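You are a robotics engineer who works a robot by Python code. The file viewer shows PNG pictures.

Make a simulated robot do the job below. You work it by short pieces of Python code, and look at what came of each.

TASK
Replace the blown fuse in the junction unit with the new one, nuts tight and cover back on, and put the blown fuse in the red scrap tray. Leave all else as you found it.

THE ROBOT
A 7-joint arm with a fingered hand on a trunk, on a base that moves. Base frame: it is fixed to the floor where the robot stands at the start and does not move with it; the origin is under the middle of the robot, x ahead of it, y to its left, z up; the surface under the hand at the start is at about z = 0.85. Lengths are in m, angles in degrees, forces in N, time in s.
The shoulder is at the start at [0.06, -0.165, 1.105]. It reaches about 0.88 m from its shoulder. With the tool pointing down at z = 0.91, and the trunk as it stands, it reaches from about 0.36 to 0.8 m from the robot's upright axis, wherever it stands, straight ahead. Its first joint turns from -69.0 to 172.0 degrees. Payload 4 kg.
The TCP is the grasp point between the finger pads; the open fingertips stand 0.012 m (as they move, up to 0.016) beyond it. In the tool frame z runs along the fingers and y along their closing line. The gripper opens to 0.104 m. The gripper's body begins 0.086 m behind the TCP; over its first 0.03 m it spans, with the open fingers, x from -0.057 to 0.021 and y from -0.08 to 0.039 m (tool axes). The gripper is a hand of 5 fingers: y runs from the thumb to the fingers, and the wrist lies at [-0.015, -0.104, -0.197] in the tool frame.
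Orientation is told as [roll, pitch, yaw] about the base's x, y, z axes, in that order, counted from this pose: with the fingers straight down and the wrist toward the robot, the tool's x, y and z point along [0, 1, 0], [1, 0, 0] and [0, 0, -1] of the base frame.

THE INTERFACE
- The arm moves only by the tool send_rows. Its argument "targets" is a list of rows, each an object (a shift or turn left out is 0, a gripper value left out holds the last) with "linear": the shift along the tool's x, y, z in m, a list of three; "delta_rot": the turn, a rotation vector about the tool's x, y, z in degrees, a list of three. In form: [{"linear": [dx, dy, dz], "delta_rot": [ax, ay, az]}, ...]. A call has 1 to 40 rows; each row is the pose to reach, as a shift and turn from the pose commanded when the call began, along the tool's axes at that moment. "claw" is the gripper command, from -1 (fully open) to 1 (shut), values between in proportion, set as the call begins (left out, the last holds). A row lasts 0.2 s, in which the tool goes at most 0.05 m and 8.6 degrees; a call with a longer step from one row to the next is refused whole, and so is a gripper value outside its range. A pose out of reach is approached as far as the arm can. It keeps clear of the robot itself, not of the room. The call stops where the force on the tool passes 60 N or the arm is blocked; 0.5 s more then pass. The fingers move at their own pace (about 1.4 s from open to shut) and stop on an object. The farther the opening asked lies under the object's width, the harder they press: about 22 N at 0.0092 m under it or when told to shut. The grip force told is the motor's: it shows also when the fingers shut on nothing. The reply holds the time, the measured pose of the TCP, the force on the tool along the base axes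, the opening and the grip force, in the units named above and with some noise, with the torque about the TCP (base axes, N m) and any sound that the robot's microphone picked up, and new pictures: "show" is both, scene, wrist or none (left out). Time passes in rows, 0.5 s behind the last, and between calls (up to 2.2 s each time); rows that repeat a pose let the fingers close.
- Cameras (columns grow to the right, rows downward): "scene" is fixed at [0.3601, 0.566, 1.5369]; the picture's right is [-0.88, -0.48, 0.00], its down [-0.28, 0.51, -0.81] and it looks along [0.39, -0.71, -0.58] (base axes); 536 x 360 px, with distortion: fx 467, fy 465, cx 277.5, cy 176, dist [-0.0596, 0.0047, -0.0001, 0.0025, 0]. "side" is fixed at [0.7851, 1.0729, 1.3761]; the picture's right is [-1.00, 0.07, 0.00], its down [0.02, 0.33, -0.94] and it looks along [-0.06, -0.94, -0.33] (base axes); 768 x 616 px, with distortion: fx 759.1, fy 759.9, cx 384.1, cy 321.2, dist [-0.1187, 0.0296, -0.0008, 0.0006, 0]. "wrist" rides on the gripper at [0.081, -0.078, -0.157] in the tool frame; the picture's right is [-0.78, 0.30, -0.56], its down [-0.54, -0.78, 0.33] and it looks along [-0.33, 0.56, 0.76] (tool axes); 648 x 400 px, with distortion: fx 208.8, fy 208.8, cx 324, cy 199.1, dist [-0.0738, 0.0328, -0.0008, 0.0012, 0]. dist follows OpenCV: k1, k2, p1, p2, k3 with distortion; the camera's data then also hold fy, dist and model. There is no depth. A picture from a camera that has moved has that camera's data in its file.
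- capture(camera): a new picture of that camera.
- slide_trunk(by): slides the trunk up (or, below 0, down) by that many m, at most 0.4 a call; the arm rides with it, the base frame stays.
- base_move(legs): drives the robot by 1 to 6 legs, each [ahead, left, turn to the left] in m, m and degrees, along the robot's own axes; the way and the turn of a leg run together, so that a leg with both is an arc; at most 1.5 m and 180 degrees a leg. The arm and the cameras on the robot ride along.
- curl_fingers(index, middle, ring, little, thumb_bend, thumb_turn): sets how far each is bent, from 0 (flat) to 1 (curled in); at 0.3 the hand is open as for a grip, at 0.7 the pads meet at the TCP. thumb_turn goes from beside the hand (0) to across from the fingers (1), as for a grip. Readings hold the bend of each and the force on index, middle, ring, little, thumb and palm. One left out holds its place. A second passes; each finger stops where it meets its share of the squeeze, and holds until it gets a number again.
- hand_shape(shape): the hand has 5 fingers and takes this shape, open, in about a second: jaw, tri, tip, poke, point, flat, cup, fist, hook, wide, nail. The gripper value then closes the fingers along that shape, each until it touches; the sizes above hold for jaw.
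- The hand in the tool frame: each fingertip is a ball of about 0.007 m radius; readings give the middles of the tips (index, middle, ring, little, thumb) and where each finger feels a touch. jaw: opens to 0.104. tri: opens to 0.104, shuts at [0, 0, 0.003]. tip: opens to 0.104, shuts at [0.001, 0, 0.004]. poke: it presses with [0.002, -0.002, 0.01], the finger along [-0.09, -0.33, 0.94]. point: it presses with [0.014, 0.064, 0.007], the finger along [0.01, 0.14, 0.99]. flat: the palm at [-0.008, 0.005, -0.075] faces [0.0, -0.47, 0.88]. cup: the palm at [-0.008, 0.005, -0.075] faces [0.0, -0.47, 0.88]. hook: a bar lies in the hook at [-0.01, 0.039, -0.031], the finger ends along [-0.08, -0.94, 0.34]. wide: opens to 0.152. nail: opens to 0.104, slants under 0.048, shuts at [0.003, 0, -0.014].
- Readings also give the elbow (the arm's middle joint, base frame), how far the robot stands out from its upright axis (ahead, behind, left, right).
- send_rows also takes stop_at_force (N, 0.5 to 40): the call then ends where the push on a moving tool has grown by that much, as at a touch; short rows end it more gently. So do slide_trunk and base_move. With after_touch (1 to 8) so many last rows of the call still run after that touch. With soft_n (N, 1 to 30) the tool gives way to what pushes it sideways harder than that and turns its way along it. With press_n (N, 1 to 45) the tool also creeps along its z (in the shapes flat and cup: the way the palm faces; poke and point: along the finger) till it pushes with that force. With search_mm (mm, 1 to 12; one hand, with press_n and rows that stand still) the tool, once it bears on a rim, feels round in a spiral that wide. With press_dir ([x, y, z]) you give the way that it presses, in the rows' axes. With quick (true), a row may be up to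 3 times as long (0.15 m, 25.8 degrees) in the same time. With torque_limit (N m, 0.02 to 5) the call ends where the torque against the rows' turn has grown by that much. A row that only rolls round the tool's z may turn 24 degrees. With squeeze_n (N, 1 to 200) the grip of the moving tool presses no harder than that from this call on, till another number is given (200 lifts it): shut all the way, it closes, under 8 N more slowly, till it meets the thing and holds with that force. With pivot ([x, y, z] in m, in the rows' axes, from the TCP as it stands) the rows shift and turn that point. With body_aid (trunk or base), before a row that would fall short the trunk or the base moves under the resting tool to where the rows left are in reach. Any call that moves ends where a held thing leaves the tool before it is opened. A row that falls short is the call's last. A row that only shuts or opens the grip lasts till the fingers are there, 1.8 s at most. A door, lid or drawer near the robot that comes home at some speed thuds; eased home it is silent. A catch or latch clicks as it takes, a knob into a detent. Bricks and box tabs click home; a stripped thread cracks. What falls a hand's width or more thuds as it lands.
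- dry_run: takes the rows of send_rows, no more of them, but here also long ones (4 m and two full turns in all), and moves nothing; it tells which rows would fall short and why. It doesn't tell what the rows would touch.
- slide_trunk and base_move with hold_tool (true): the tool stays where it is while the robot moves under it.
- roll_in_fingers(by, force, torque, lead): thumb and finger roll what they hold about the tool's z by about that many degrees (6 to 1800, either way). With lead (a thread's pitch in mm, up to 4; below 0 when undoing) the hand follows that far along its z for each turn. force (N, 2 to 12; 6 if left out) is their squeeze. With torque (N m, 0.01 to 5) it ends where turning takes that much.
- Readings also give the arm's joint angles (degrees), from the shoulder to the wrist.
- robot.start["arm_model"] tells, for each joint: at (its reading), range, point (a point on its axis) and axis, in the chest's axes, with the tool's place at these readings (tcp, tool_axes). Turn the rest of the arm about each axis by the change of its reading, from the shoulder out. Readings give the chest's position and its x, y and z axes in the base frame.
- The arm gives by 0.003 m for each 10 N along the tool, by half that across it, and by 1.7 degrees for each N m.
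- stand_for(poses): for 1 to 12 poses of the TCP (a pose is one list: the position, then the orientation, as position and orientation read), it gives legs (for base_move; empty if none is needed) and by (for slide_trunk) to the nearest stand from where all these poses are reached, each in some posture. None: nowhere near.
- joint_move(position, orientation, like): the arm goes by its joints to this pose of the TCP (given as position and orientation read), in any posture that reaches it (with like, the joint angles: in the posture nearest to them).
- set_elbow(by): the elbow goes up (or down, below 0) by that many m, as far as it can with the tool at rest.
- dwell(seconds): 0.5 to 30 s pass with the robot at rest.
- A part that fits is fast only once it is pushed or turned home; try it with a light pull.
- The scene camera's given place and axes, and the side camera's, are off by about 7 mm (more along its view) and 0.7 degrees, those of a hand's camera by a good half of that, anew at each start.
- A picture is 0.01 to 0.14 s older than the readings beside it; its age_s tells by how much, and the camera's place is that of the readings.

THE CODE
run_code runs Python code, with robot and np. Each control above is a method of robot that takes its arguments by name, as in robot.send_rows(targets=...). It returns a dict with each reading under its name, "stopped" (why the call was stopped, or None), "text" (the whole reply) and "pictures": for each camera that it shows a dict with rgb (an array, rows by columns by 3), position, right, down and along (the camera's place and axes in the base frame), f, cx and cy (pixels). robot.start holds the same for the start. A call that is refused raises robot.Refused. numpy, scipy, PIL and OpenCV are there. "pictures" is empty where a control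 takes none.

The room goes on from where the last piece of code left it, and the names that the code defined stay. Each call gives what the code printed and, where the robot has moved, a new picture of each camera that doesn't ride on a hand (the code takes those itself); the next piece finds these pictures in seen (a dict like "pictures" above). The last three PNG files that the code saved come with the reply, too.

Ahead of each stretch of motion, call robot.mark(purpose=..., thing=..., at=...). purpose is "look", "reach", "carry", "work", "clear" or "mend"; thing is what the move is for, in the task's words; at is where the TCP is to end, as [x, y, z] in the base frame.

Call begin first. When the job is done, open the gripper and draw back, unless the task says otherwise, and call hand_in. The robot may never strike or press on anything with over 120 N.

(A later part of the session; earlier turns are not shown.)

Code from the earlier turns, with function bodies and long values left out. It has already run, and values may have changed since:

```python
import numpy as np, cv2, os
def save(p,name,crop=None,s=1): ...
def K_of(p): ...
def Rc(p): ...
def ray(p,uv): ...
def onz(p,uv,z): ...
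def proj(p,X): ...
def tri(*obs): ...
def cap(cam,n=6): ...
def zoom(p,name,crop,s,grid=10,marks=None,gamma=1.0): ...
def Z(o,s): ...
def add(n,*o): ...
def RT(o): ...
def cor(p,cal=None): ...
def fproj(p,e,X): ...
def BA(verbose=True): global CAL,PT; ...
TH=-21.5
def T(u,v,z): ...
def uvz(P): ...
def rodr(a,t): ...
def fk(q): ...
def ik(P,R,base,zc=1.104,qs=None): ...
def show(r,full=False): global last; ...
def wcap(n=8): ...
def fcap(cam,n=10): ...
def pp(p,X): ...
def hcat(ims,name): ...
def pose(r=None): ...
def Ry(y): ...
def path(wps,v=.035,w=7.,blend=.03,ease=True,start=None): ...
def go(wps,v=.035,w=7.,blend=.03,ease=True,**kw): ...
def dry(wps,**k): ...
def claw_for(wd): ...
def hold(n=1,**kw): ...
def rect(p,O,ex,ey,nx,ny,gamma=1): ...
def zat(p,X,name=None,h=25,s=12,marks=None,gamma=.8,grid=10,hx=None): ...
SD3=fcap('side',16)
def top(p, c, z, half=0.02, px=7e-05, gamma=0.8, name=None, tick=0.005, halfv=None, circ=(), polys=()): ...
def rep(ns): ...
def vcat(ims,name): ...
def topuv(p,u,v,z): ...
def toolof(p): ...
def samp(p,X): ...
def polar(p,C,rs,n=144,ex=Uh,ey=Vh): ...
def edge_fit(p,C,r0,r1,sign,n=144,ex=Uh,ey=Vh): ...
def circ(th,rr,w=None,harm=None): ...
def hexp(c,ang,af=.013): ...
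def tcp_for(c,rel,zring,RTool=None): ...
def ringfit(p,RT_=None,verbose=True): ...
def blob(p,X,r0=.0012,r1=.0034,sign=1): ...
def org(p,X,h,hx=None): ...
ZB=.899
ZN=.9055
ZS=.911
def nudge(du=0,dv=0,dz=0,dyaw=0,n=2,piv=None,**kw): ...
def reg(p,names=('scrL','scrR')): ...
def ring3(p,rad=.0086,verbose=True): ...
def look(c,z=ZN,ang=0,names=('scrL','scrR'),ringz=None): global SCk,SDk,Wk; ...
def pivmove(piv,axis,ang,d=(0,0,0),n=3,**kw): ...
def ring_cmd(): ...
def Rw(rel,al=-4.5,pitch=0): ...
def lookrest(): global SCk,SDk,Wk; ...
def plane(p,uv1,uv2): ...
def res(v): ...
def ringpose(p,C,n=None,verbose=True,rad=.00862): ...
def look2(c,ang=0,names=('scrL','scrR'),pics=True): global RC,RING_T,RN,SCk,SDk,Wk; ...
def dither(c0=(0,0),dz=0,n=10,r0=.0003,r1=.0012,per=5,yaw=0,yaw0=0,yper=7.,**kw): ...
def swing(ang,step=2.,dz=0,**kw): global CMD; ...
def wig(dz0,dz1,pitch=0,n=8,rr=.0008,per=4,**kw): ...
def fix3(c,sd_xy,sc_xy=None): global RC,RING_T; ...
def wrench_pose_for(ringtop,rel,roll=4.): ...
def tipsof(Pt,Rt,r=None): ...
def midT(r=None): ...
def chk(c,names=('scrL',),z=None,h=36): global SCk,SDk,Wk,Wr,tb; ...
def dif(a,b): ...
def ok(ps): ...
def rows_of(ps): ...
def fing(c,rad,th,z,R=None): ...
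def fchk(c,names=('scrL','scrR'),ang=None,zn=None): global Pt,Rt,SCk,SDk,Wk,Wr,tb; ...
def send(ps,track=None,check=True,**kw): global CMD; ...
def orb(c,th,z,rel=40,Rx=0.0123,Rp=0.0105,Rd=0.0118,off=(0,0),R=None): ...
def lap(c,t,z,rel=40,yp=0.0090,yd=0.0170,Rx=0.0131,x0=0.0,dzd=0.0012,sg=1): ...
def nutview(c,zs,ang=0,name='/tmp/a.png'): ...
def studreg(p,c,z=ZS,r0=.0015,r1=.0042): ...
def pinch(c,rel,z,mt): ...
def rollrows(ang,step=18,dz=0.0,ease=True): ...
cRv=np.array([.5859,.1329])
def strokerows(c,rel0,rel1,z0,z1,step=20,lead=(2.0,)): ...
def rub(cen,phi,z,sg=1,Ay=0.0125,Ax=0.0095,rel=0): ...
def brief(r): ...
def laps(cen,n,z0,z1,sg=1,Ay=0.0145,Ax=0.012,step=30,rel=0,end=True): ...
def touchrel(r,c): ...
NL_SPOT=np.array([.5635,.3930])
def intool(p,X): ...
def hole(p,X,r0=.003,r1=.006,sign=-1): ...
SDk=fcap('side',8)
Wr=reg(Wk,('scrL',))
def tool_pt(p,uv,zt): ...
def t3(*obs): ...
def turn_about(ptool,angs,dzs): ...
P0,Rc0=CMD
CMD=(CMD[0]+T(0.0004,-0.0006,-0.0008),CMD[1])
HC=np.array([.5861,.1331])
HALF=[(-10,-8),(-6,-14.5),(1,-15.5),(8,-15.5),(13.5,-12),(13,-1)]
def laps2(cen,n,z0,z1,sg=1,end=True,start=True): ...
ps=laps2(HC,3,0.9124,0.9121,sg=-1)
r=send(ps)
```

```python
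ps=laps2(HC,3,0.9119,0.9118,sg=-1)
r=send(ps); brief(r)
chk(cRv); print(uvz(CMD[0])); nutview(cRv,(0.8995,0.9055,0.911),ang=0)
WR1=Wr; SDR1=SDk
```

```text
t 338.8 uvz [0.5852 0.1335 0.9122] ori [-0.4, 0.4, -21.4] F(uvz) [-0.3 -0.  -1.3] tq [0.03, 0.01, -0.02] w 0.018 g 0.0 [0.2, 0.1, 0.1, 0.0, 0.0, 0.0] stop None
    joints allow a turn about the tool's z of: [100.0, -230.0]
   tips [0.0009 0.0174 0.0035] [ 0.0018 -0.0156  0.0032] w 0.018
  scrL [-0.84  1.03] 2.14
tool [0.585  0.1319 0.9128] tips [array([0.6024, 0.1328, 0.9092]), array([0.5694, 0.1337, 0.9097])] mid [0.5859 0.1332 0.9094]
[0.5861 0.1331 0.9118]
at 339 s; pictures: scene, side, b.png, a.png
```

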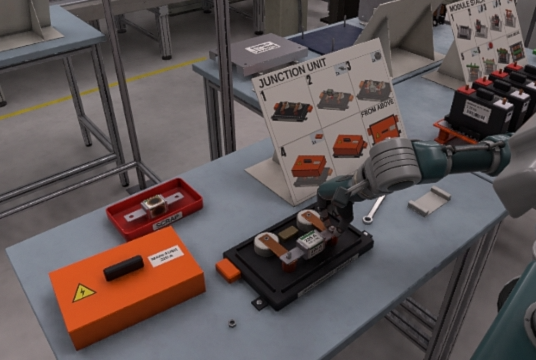

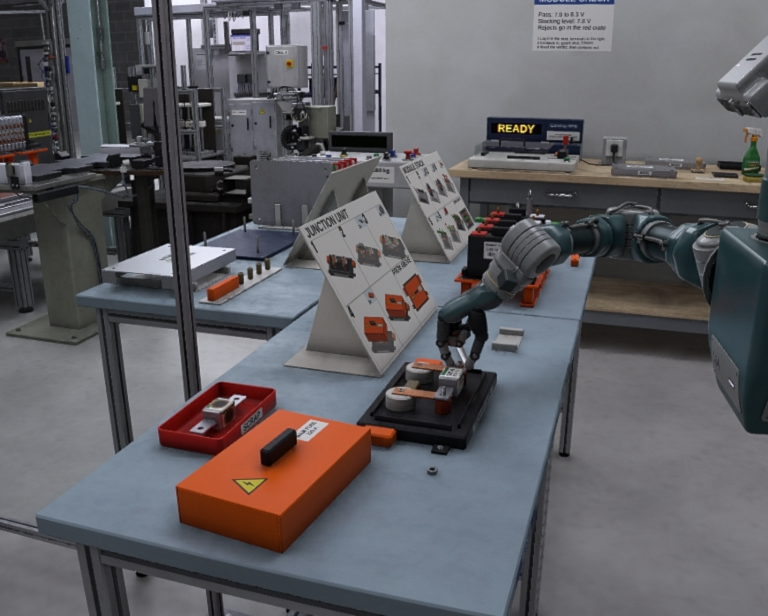

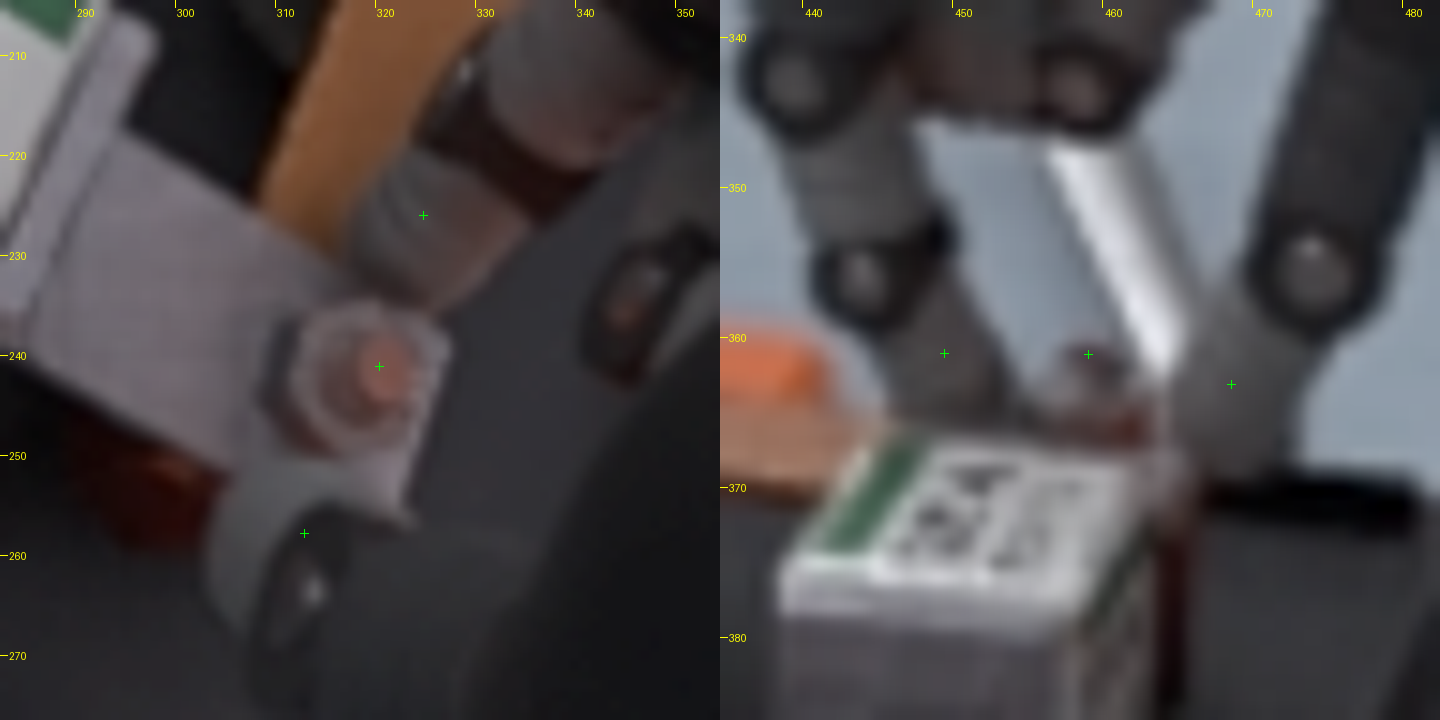

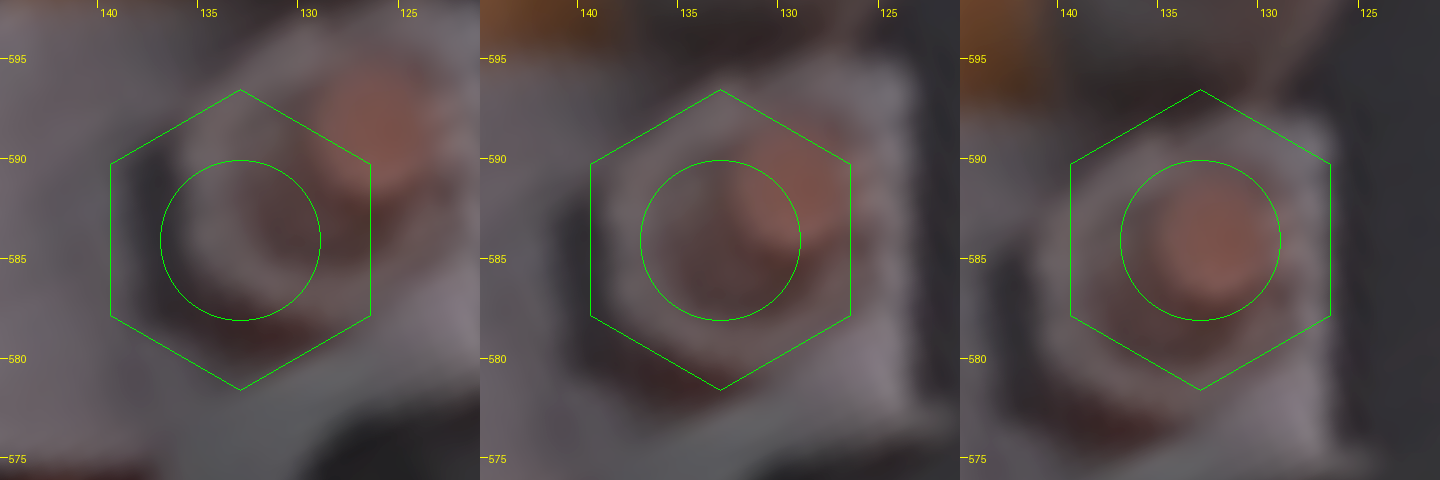

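```python
ps=laps2(HC,2,0.9116,0.9116,sg=-1)
r=send(ps); brief(r)
chk(cRv); print(uvz(CMD[0])); nutview(cRv,(0.8995,0.9055,0.911),ang=0)
WR2=Wr; SDR2=SDk
X=T(*cRv,0.906); mk=np.array([T(*cRv,z) for z in (ZB,ZN,ZS)])
hcat([zat(p,X,h=10,s=24,marks=mk) for p in (SD3,SDR1,SDR2)],'/tmp/c.png')
```

```text
t 344.5 uvz [0.5862 0.1333 0.9129] ori [-0.4, 0.4, -21.4] F(uvz) [-1.   0.7 -0.6] tq [0.0, 0.01, -0.03] w 0.0203 g 0.1 [0.0, 0.0, 0.0, 0.0, 0.1, 0.0] stop None
    joints allow a turn about the tool's z of: [100.0, -230.0]
   tips [0.0009 0.0174 0.0035] [ 0.0016 -0.0171  0.0029] w 0.0203
  scrL [0.6  1.37] 2.08
tool [0.5851 0.1327 0.9133] tips [array([0.6025, 0.1336, 0.9096]), array([0.568 , 0.1343, 0.9105])] mid [0.5852 0.1339 0.9101]
[0.5861 0.1331 0.9116]
at 344 s; pictures: scene, side, b.png, a.png, c.png
```

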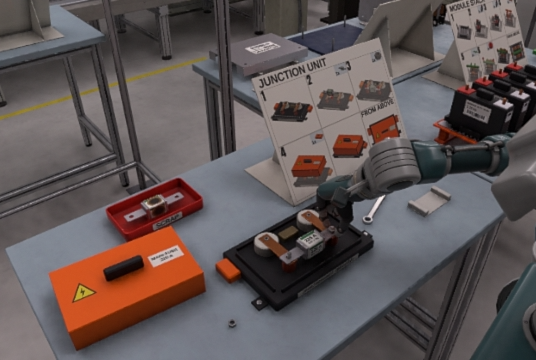

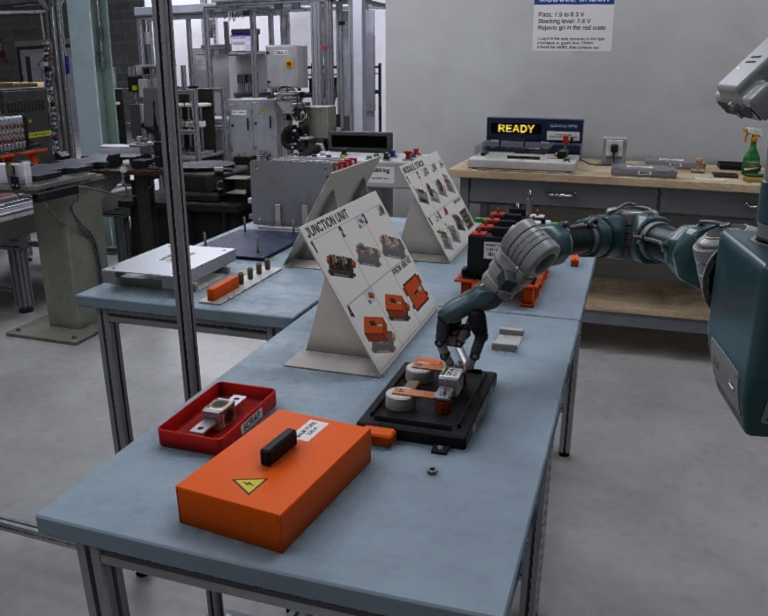

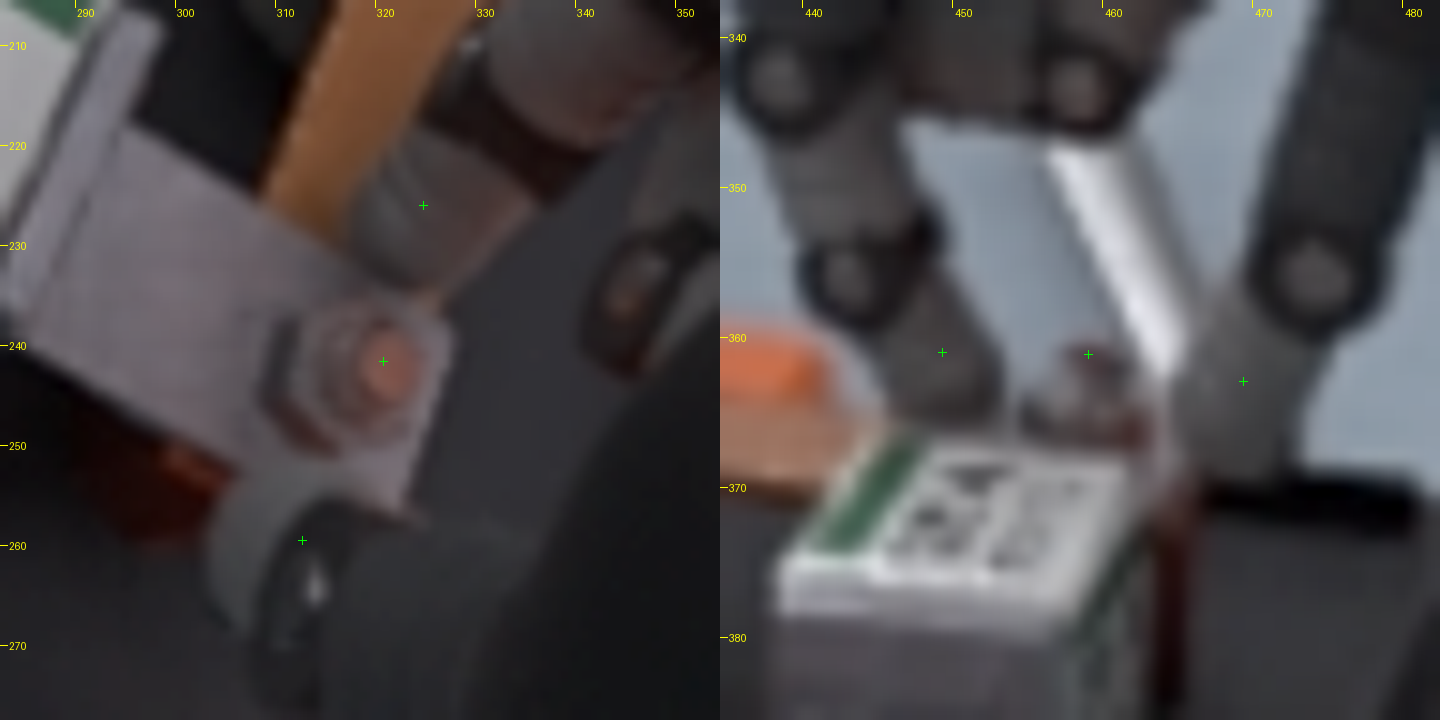

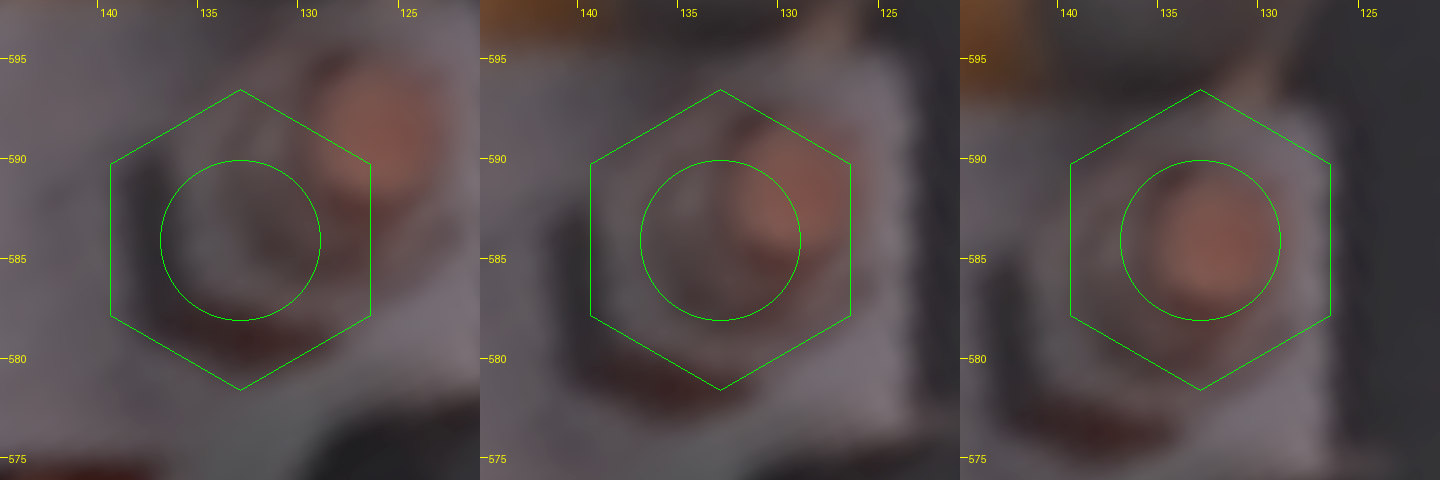

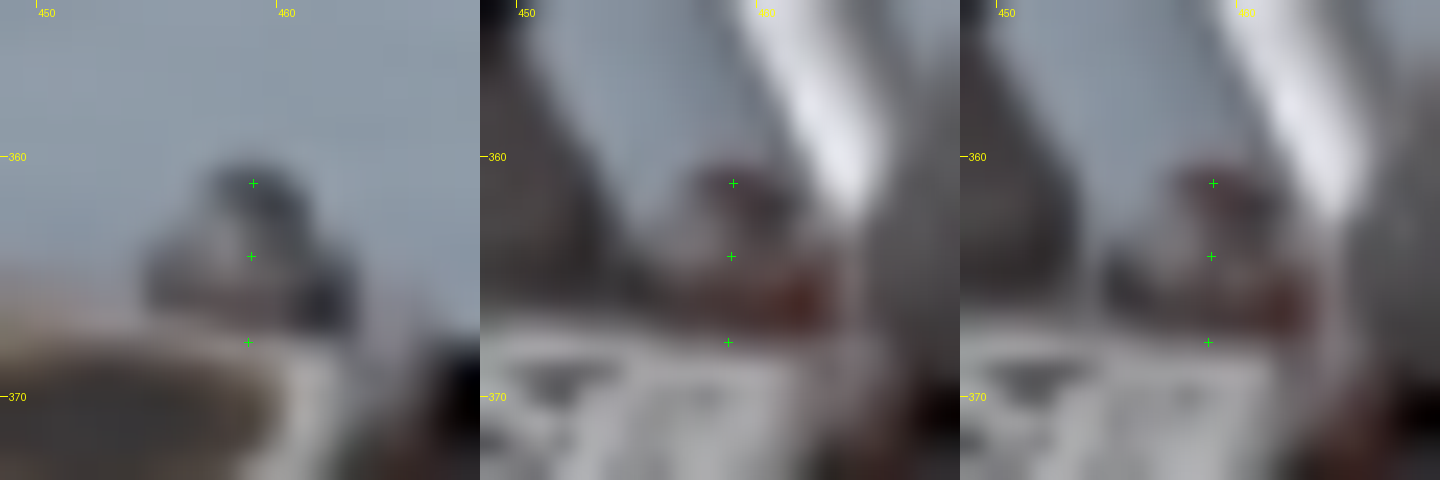

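```python
CMD=(CMD[0]+T(0,0,0.0008),CMD[1])
MN=np.array([0.0024,-0.0010,-0.0146])
ps=path([(T(*HC,.923),Ry(TH+8)),(T(HC[0]+.001,HC[1]-.002,.932),Ry(TH+36))],v=0.008,w=8.3,blend=0.003,ease=False)
robot.mark(purpose='reach',thing='right fuse nut',at=list(map(float,T(*HC,.8955))))
r=send(ps)
r=robot.hand_shape(shape='nail'); show(r)
ps=[pinch(cRv,36,z,MN) for z in (.946,.944,.941,.936,.928,.920,.9145)]
r=send(ps,claw=claw_for(0.019)); brief(r)
chk(cRv,h=24); print(uvz(CMD[0])); nutview(cRv,(0.8995,0.9055,0.911),ang=8)
```

```text
t 346.0 uvz [0.5869 0.1314 0.9323] ori [-0.1, 0.4, 14.6] F(uvz) [-0.1  0.4  0.4] tq [-0.02, 0.02, 0.01] w 0.0216 g 0.1 [0.0, 0.1, 0.0, 0.1, 0.1, 0.0] stop None
    joints allow a turn about the tool's z of: [140.0, -190.0]
t 346.9 uvz [0.5873 0.1311 0.9327] ori [-0.1, 0.6, 14.4] F(uvz) [0.3 0.3 0.2] tq [0.01, 0.0, -0.01] w 0.097 g 0.1 [0.1, 0.1, 0.0, 0.0, 0.0, 0.0] stop None
t 348.8 uvz [0.5875 0.1309 0.8992] ori [-0.1, 0.7, 14.4] F(uvz) [-0.9 -0.9  1. ] tq [0.05, -0.01, 0.03] w 0.0221 g 9.0 [0.0, 0.1, 0.0, 0.0, 0.0, 0.0] stop None
    joints allow a turn about the tool's z of: [140.0, -190.0]
   tips [ 0.0029  0.0169 -0.0142] [ 0.0015 -0.0195 -0.0145] w 0.0221
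  scrL [-1.12  0.44] 2.04
tool [0.588  0.1314 0.899 ] tips [array([0.6001, 0.1438, 0.913 ]), array([0.5715, 0.1213, 0.9137])] mid [0.5858 0.1326 0.9133]
[0.5881197  0.13154614 0.8999    ]
at 349 s; pictures: scene, side, b.png, a.png
```

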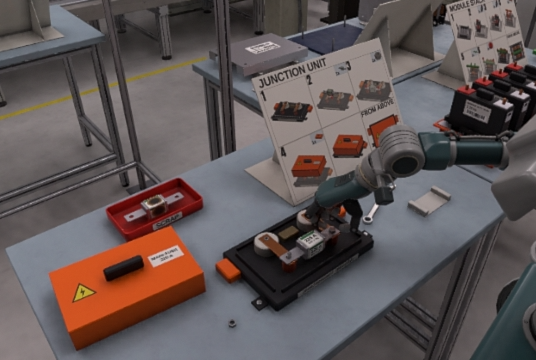

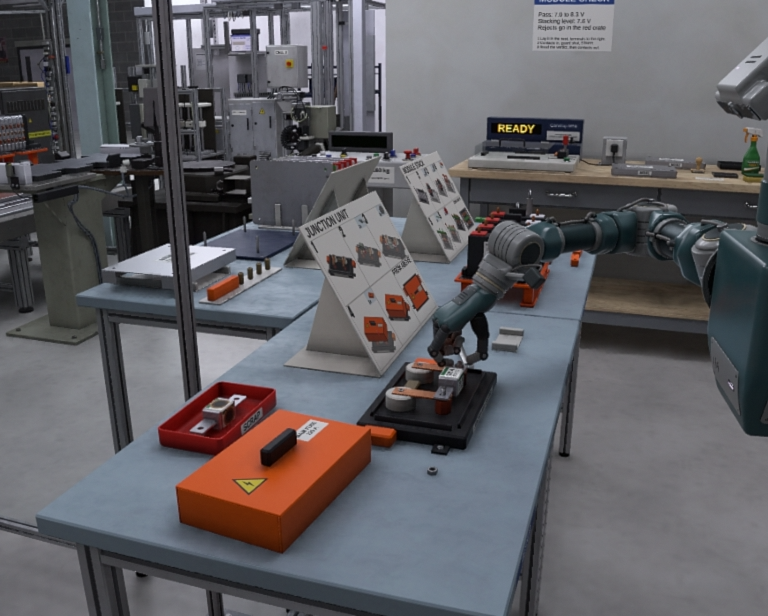

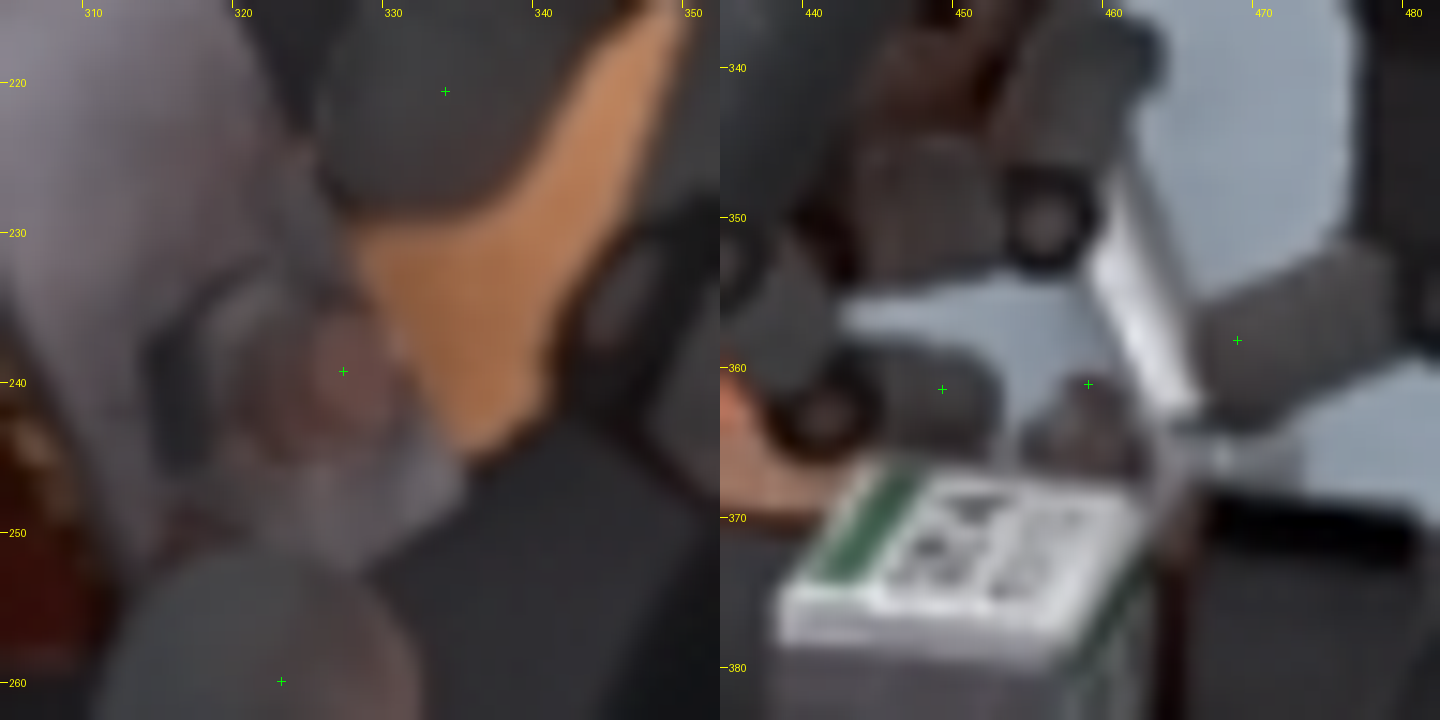

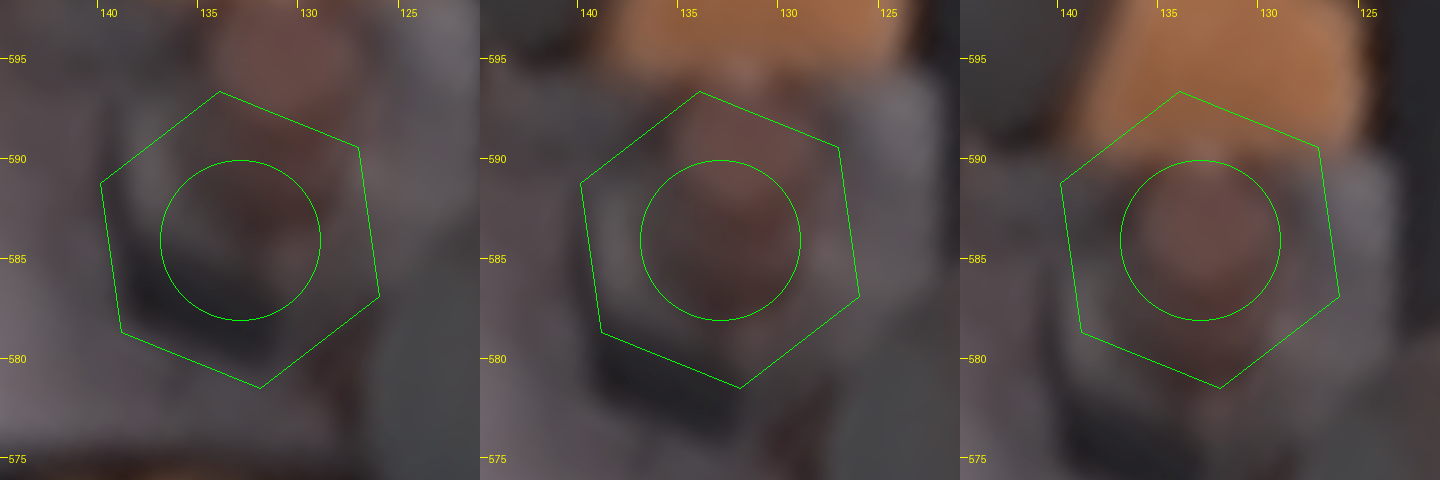

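```python
P0,Rc0=CMD
Pn=P0+T(0.0002,0.0003,0)
r=send([(Pn-np.array([0,0,dz]),Rc0) for dz in (.0015,.003,.0045,.006,.0075)],stop_at_force=2.0); brief(r)
P0,Rc0=CMD
r=send([(P0+np.array([0,0,.0006]),Rc0)],claw=1,squeeze_n=10); brief(r)
robot.mark(purpose='work',thing='right fuse nut',at=list(map(float,CMD[0])))
NT=np.array([0.0022,-0.0007,-0.0107])
angs=[-3,-8,-14,-20,-26,-32,-38,-44,-50,-56,-62,-68,-74]
r=send(turn_about(NT,angs,[0]*len(angs)),torque_limit=0.09); brief(r)
chk(cRv,h=24); print(uvz(CMD[0])); nutview(cRv,(0.8995,0.9055),ang=8)
```

```text
t 350.3 uvz [0.5889 0.1309 0.8957] ori [-0.1, 0.6, 14.4] F(uvz) [-0.6  0.6  0. ] tq [0.05, 0.02, 0.03] w 0.02 g 0.1 [0.0, 0.0, 0.0, 0.1, 0.0, 0.0] stop stopped in row 5: the force on the tool changed by as much as was asked; the commanded pose now lies on the row's line, as far along as the tool got
    joints allow a turn about the tool's z of: [140.0, -190.0] | stopped in row 5: the force on the tool changed by as much as was asked; the commanded pose now lies on the row's line, as far along as the tool got
   tips [ 0.0029  0.0169 -0.0142] [ 0.0018 -0.0174 -0.0148] w 0.02
t 351.8 uvz [0.5894 0.1337 0.8953] ori [-0.2, 0.6, 14.4] F(uvz) [1.9 1.6 3. ] tq [0.01, 0.02, -0.01] w 0.0085 g 10.0 [8.5, 0.0, 0.0, 0.0, 6.4, 0.0] stop None
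    touch: [[0.0004, 0.0058, -0.0088], -, -, -, [0.0021, -0.0073, -0.0113]] | joints allow a turn about the tool's z of: [140.0, -190.0]
   tips [ 0.0029  0.0115 -0.0133] [ 0.0029 -0.0133 -0.0159] w 0.0085
t 354.8 uvz [0.5853 0.13   0.8951] ori [-0.3, 0.4, -59.3] F(uvz) [-0.8  0.7  1.6] tq [0.04, 0.01, 0.0] w 0.0086 g 9.7 [7.7, 0.0, 0.0, 0.0, 9.0, 0.1] stop None
    touch: [[0.0013, 0.0051, -0.009], -, -, -, [0.0012, -0.0069, -0.0101]] | joints allow a turn about the tool's z of: [60.0, -270.0]
   tips [ 0.0041  0.0113 -0.013 ] [ 0.0029 -0.0133 -0.0159] w 0.0086
  scrL [1.17 0.68] 2.25
tool [0.5845 0.1299 0.8965] tips [array([0.5961, 0.1262, 0.9094]), array([0.5759, 0.1404, 0.9124])] mid [0.586  0.1333 0.9109]
[0.58565741 0.13104995 0.8963    ]
at 355 s; pictures: scene, side, b.png, a.png
```

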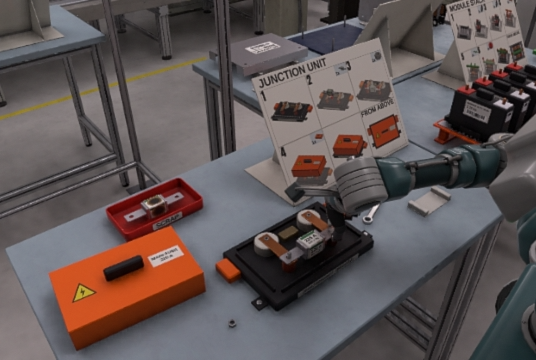

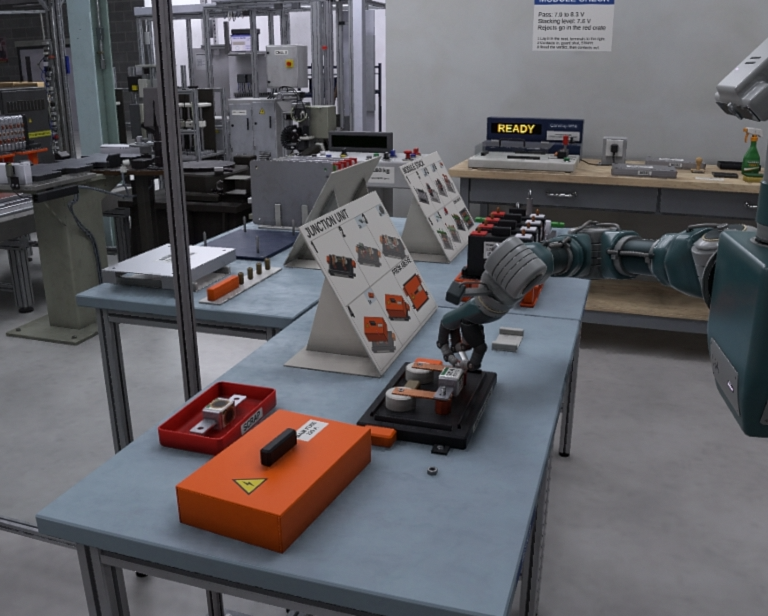

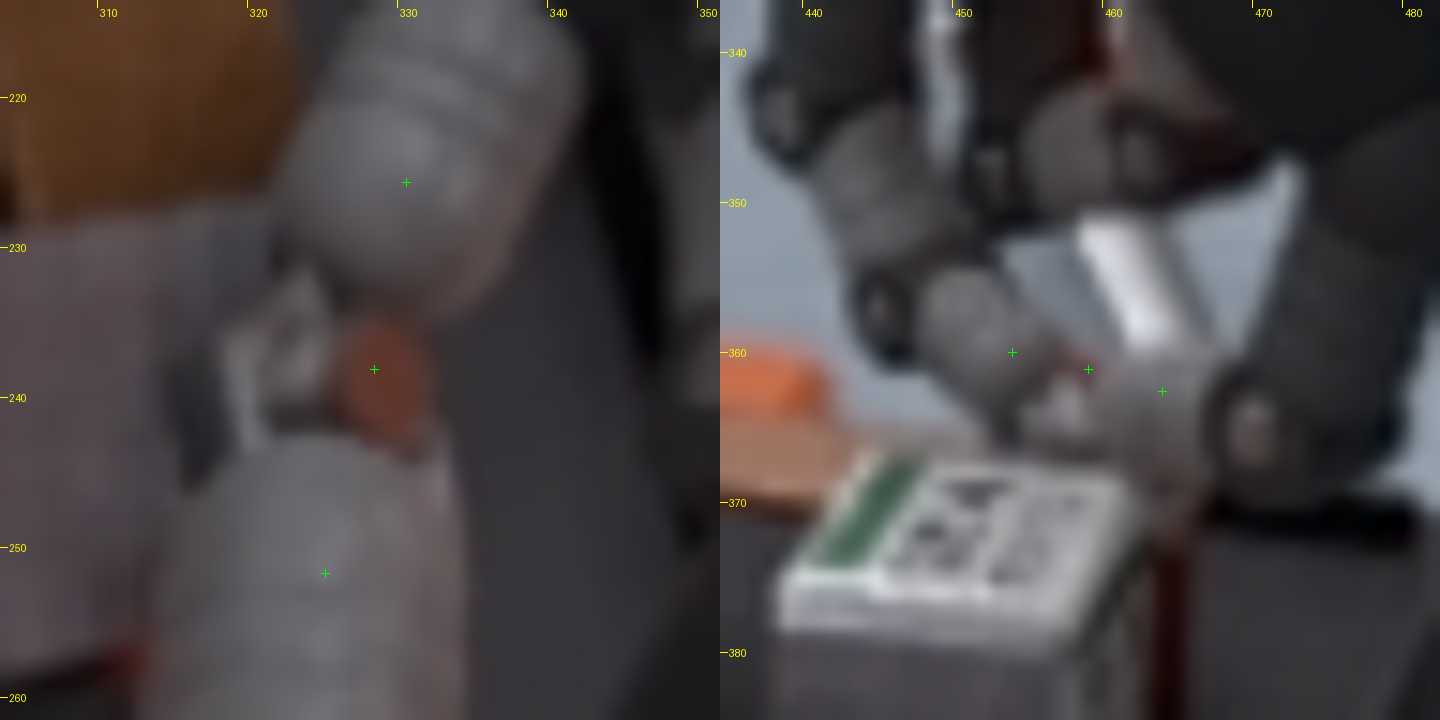

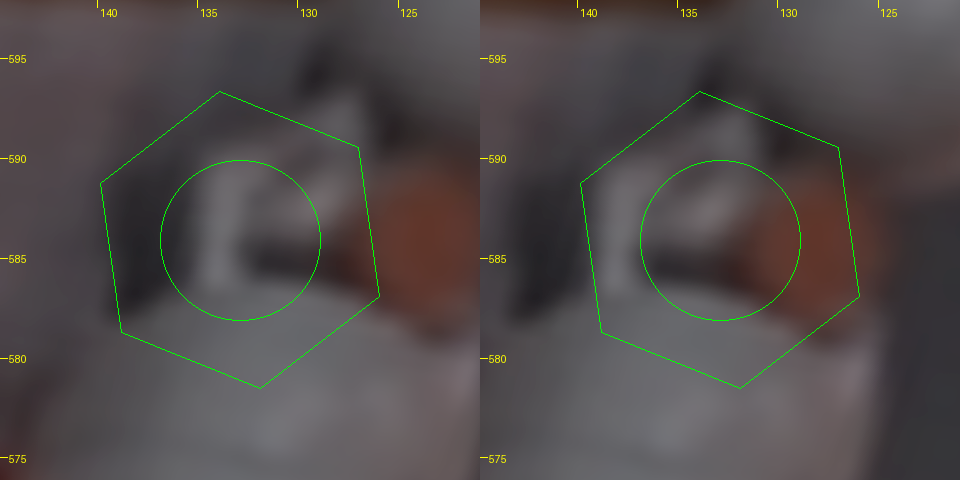

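```python
def relyaw(R): 
    y=R[:,1]; return (np.degrees(np.arctan2(y[1],y[0]))-TH+180)%360-180
def nail_stroke(back,fwd,lim=0.07,sq=10):
    n=int(np.ceil(back/8.3)); a=list(np.r_[2,np.linspace(2,back,n+1)[1:]])
    r=send(turn_about(NT,a,[0.0008]*(len(a)-1)+[0]),claw=claw_for(0.0185),squeeze_n=200)
    r=send([CMD],claw=1,squeeze_n=sq); 
    n=int(np.ceil(fwd/7.0)); a=list(-np.r_[3,np.linspace(3,fwd,n+1)[1:]])
    r=send(turn_about(NT,a,[0]*len(a)),torque_limit=lim); brief(r); print('rel',relyaw(pose(r)[1]))
    return r
r=nail_stroke(62,64)
chk(cRv,h=24); print(uvz(CMD[0])); nutview(cRv,(0.8995,0.9055),ang=-8)
```

```text
t 357.1 uvz [0.5873 0.1313 0.8964] ori [-0.1, 0.6, 2.6] F(uvz) [-0.3  0.3 -0.4] tq [-0.02, 0.03, -0.02] w 0.0178 g 0.1 [0.0, 0.1, 0.1, 0.0, 0.0, 0.1] stop None
    joints allow a turn about the tool's z of: [130.0, -210.0]
t 358.4 uvz [0.588  0.1309 0.8978] ori [0.0, 0.5, 2.5] F(uvz) [ 3.3 -1.1  1.3] tq [-0.02, 0.0, -0.01] w 0.0074 g 10.1 [9.4, 0.0, 0.0, 0.1, 7.2, 0.0] stop None
    mean force: [1.29, -0.28, 0.75] | touch: [[0.0009, 0.0061, -0.0088], -, -, -, [0.0018, -0.0073, -0.0095]] | joints allow a turn about the tool's z of: [130.0, -210.0]
t 361.0 uvz [0.5859 0.1304 0.8967] ori [-0.4, 0.1, -61.6] F(uvz) [ 0.6 -1.3  0.3] tq [-0.01, 0.0, 0.11] w 0.0069 g 10.6 [10.4, 0.0, 0.0, 0.0, 9.6, 0.0] stop None
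    touch: [[0.0004, 0.0061, -0.0088], -, -, -, [0.0052, -0.0075, -0.0088]] | joints allow a turn about the tool's z of: [60.0, -270.0]
   tips [ 0.0047  0.0107 -0.0126] [ 0.0005 -0.0131 -0.0155] w 0.0069
rel -40.099999999999994
  scrL [ 0.36 -0.53] 2.25
tool [0.5852 0.1301 0.8974] tips [array([0.5964, 0.1269, 0.91  ]), array([0.5755, 0.139 , 0.9129])] mid [0.586  0.1329 0.9114]
[0.58558236 0.13107928 0.8963    ]
at 361 s; pictures: scene, side, b.png, a.png
```

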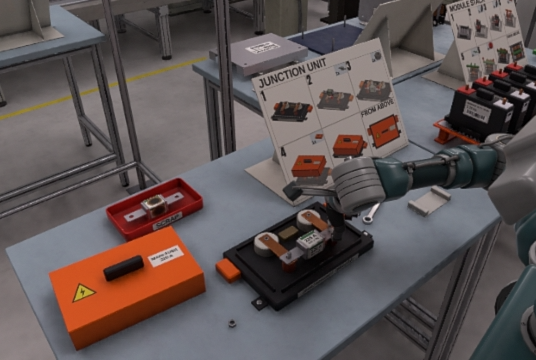

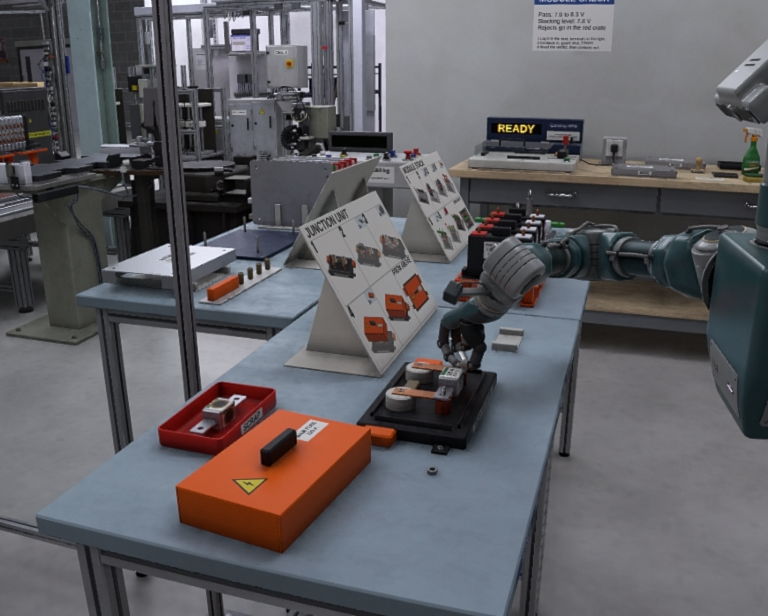

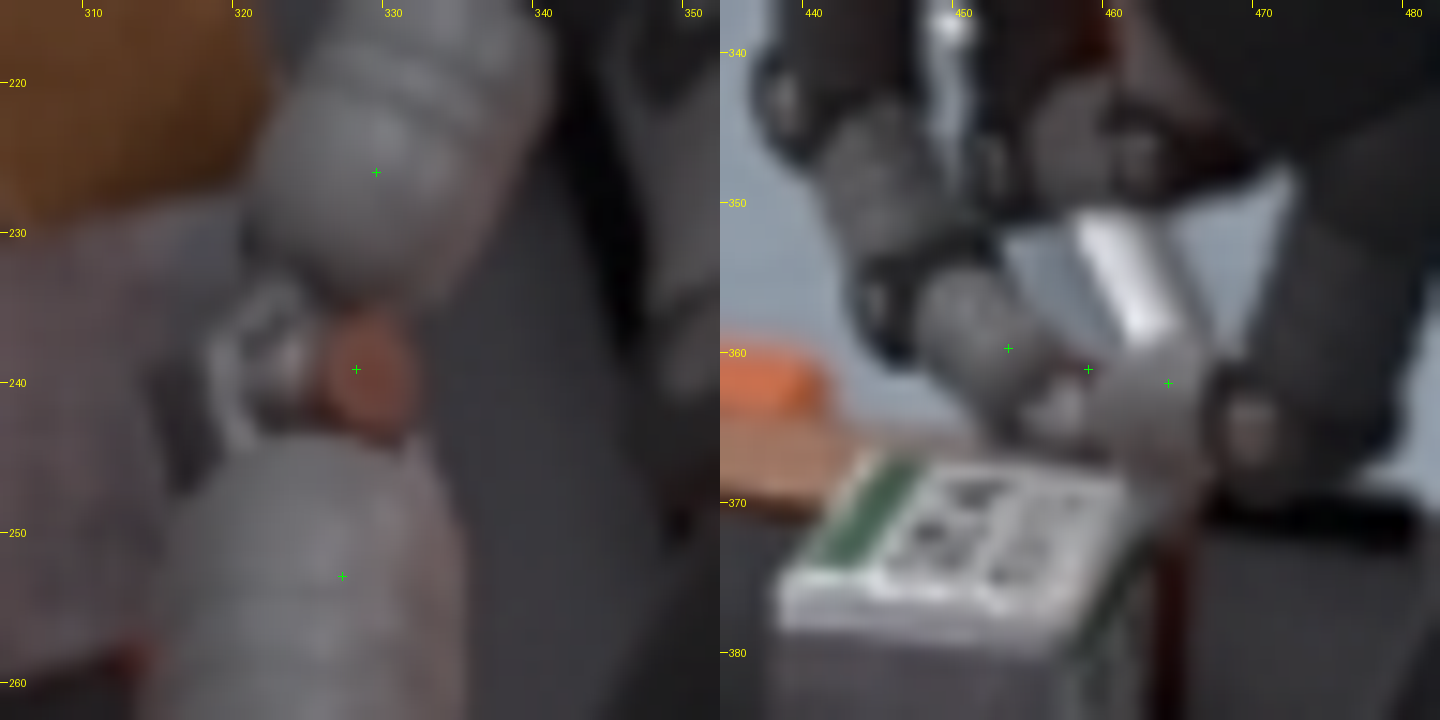

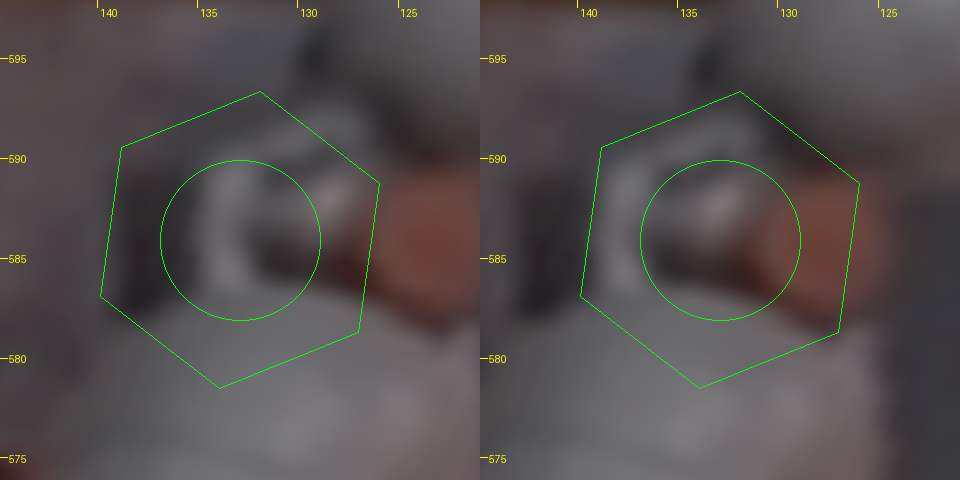

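```python
P0,Rc0=CMD
robot.mark(purpose='clear',thing='right fuse nut',at=list(map(float,P0+np.array([0,0,.03]))))
ps=[(P0+np.array([0,0,.0008]),Ry(TH-38)),(P0+np.array([0,0,.005]),Ry(TH-36))]
hov=pinch(NL_SPOT,0,0.8700,MN)
ps+=path([(T(.586,.14,.925),Ry(TH-28)),(T(.575,.30,.930),Ry(TH-8)),(T(.566,.383,.890),Ry(TH)),hov],v=0.035,w=8.3,blend=0.016,start=ps[-1])
print(len(ps),[uvz(p[0]).round(3) for p in ps])
r=send(ps[:4],claw=claw_for(0.023),squeeze_n=200) if False else None
robot.mark(purpose='reach',thing='left fuse nut',at=list(map(float,T(*NL_SPOT,.844))))
r=send(ps,claw=claw_for(0.023),squeeze_n=200); brief(r)
chk(NL_SPOT,names=(),z=.8555); print(uvz(CMD[0])); nutview(NL_SPOT,(0.8545,0.8565),ang=30)
```

```text
13 [array([0.586, 0.131, 0.897]), array([0.586, 0.131, 0.901]), array([0.586, 0.136, 0.915]), array([0.585, 0.158, 0.926]), array([0.583, 0.19 , 0.927]), array([0.58 , 0.222, 0.928]), array([0.578, 0.254, 0.929]), array([0.576, 0.286, 0.929]), array([0.573, 0.317, 0.922]), array([0.57 , 0.345, 0.908]), array([0.567, 0.374, 0.894]), array([0.565, 0.388, 0.868]), array([0.565, 0.391, 0.855])]
t 364.1 uvz [0.5633 0.3919 0.855 ] ori [-0.2, 0.9, -21.7] F(uvz) [-0.4  0.2 -1.1] tq [0.01, -0.02, 0.03] w 0.0232 g 0.0 [0.1, 0.0, 0.0, 0.0, 0.1, 0.0] stop None
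    joints allow a turn about the tool's z of: [80.0, -250.0]
   tips [ 0.0033  0.0179 -0.0143] [ 0.0021 -0.0192 -0.0151] w 0.0232
tool [0.5643 0.3904 0.8557] tips [array([0.5824, 0.3937, 0.8697]), array([0.5453, 0.3926, 0.871 ])] mid [0.5638 0.3931 0.8704]
[0.5645 0.3906 0.8554]
at 364 s; pictures: scene, side, b.png, a.png
```

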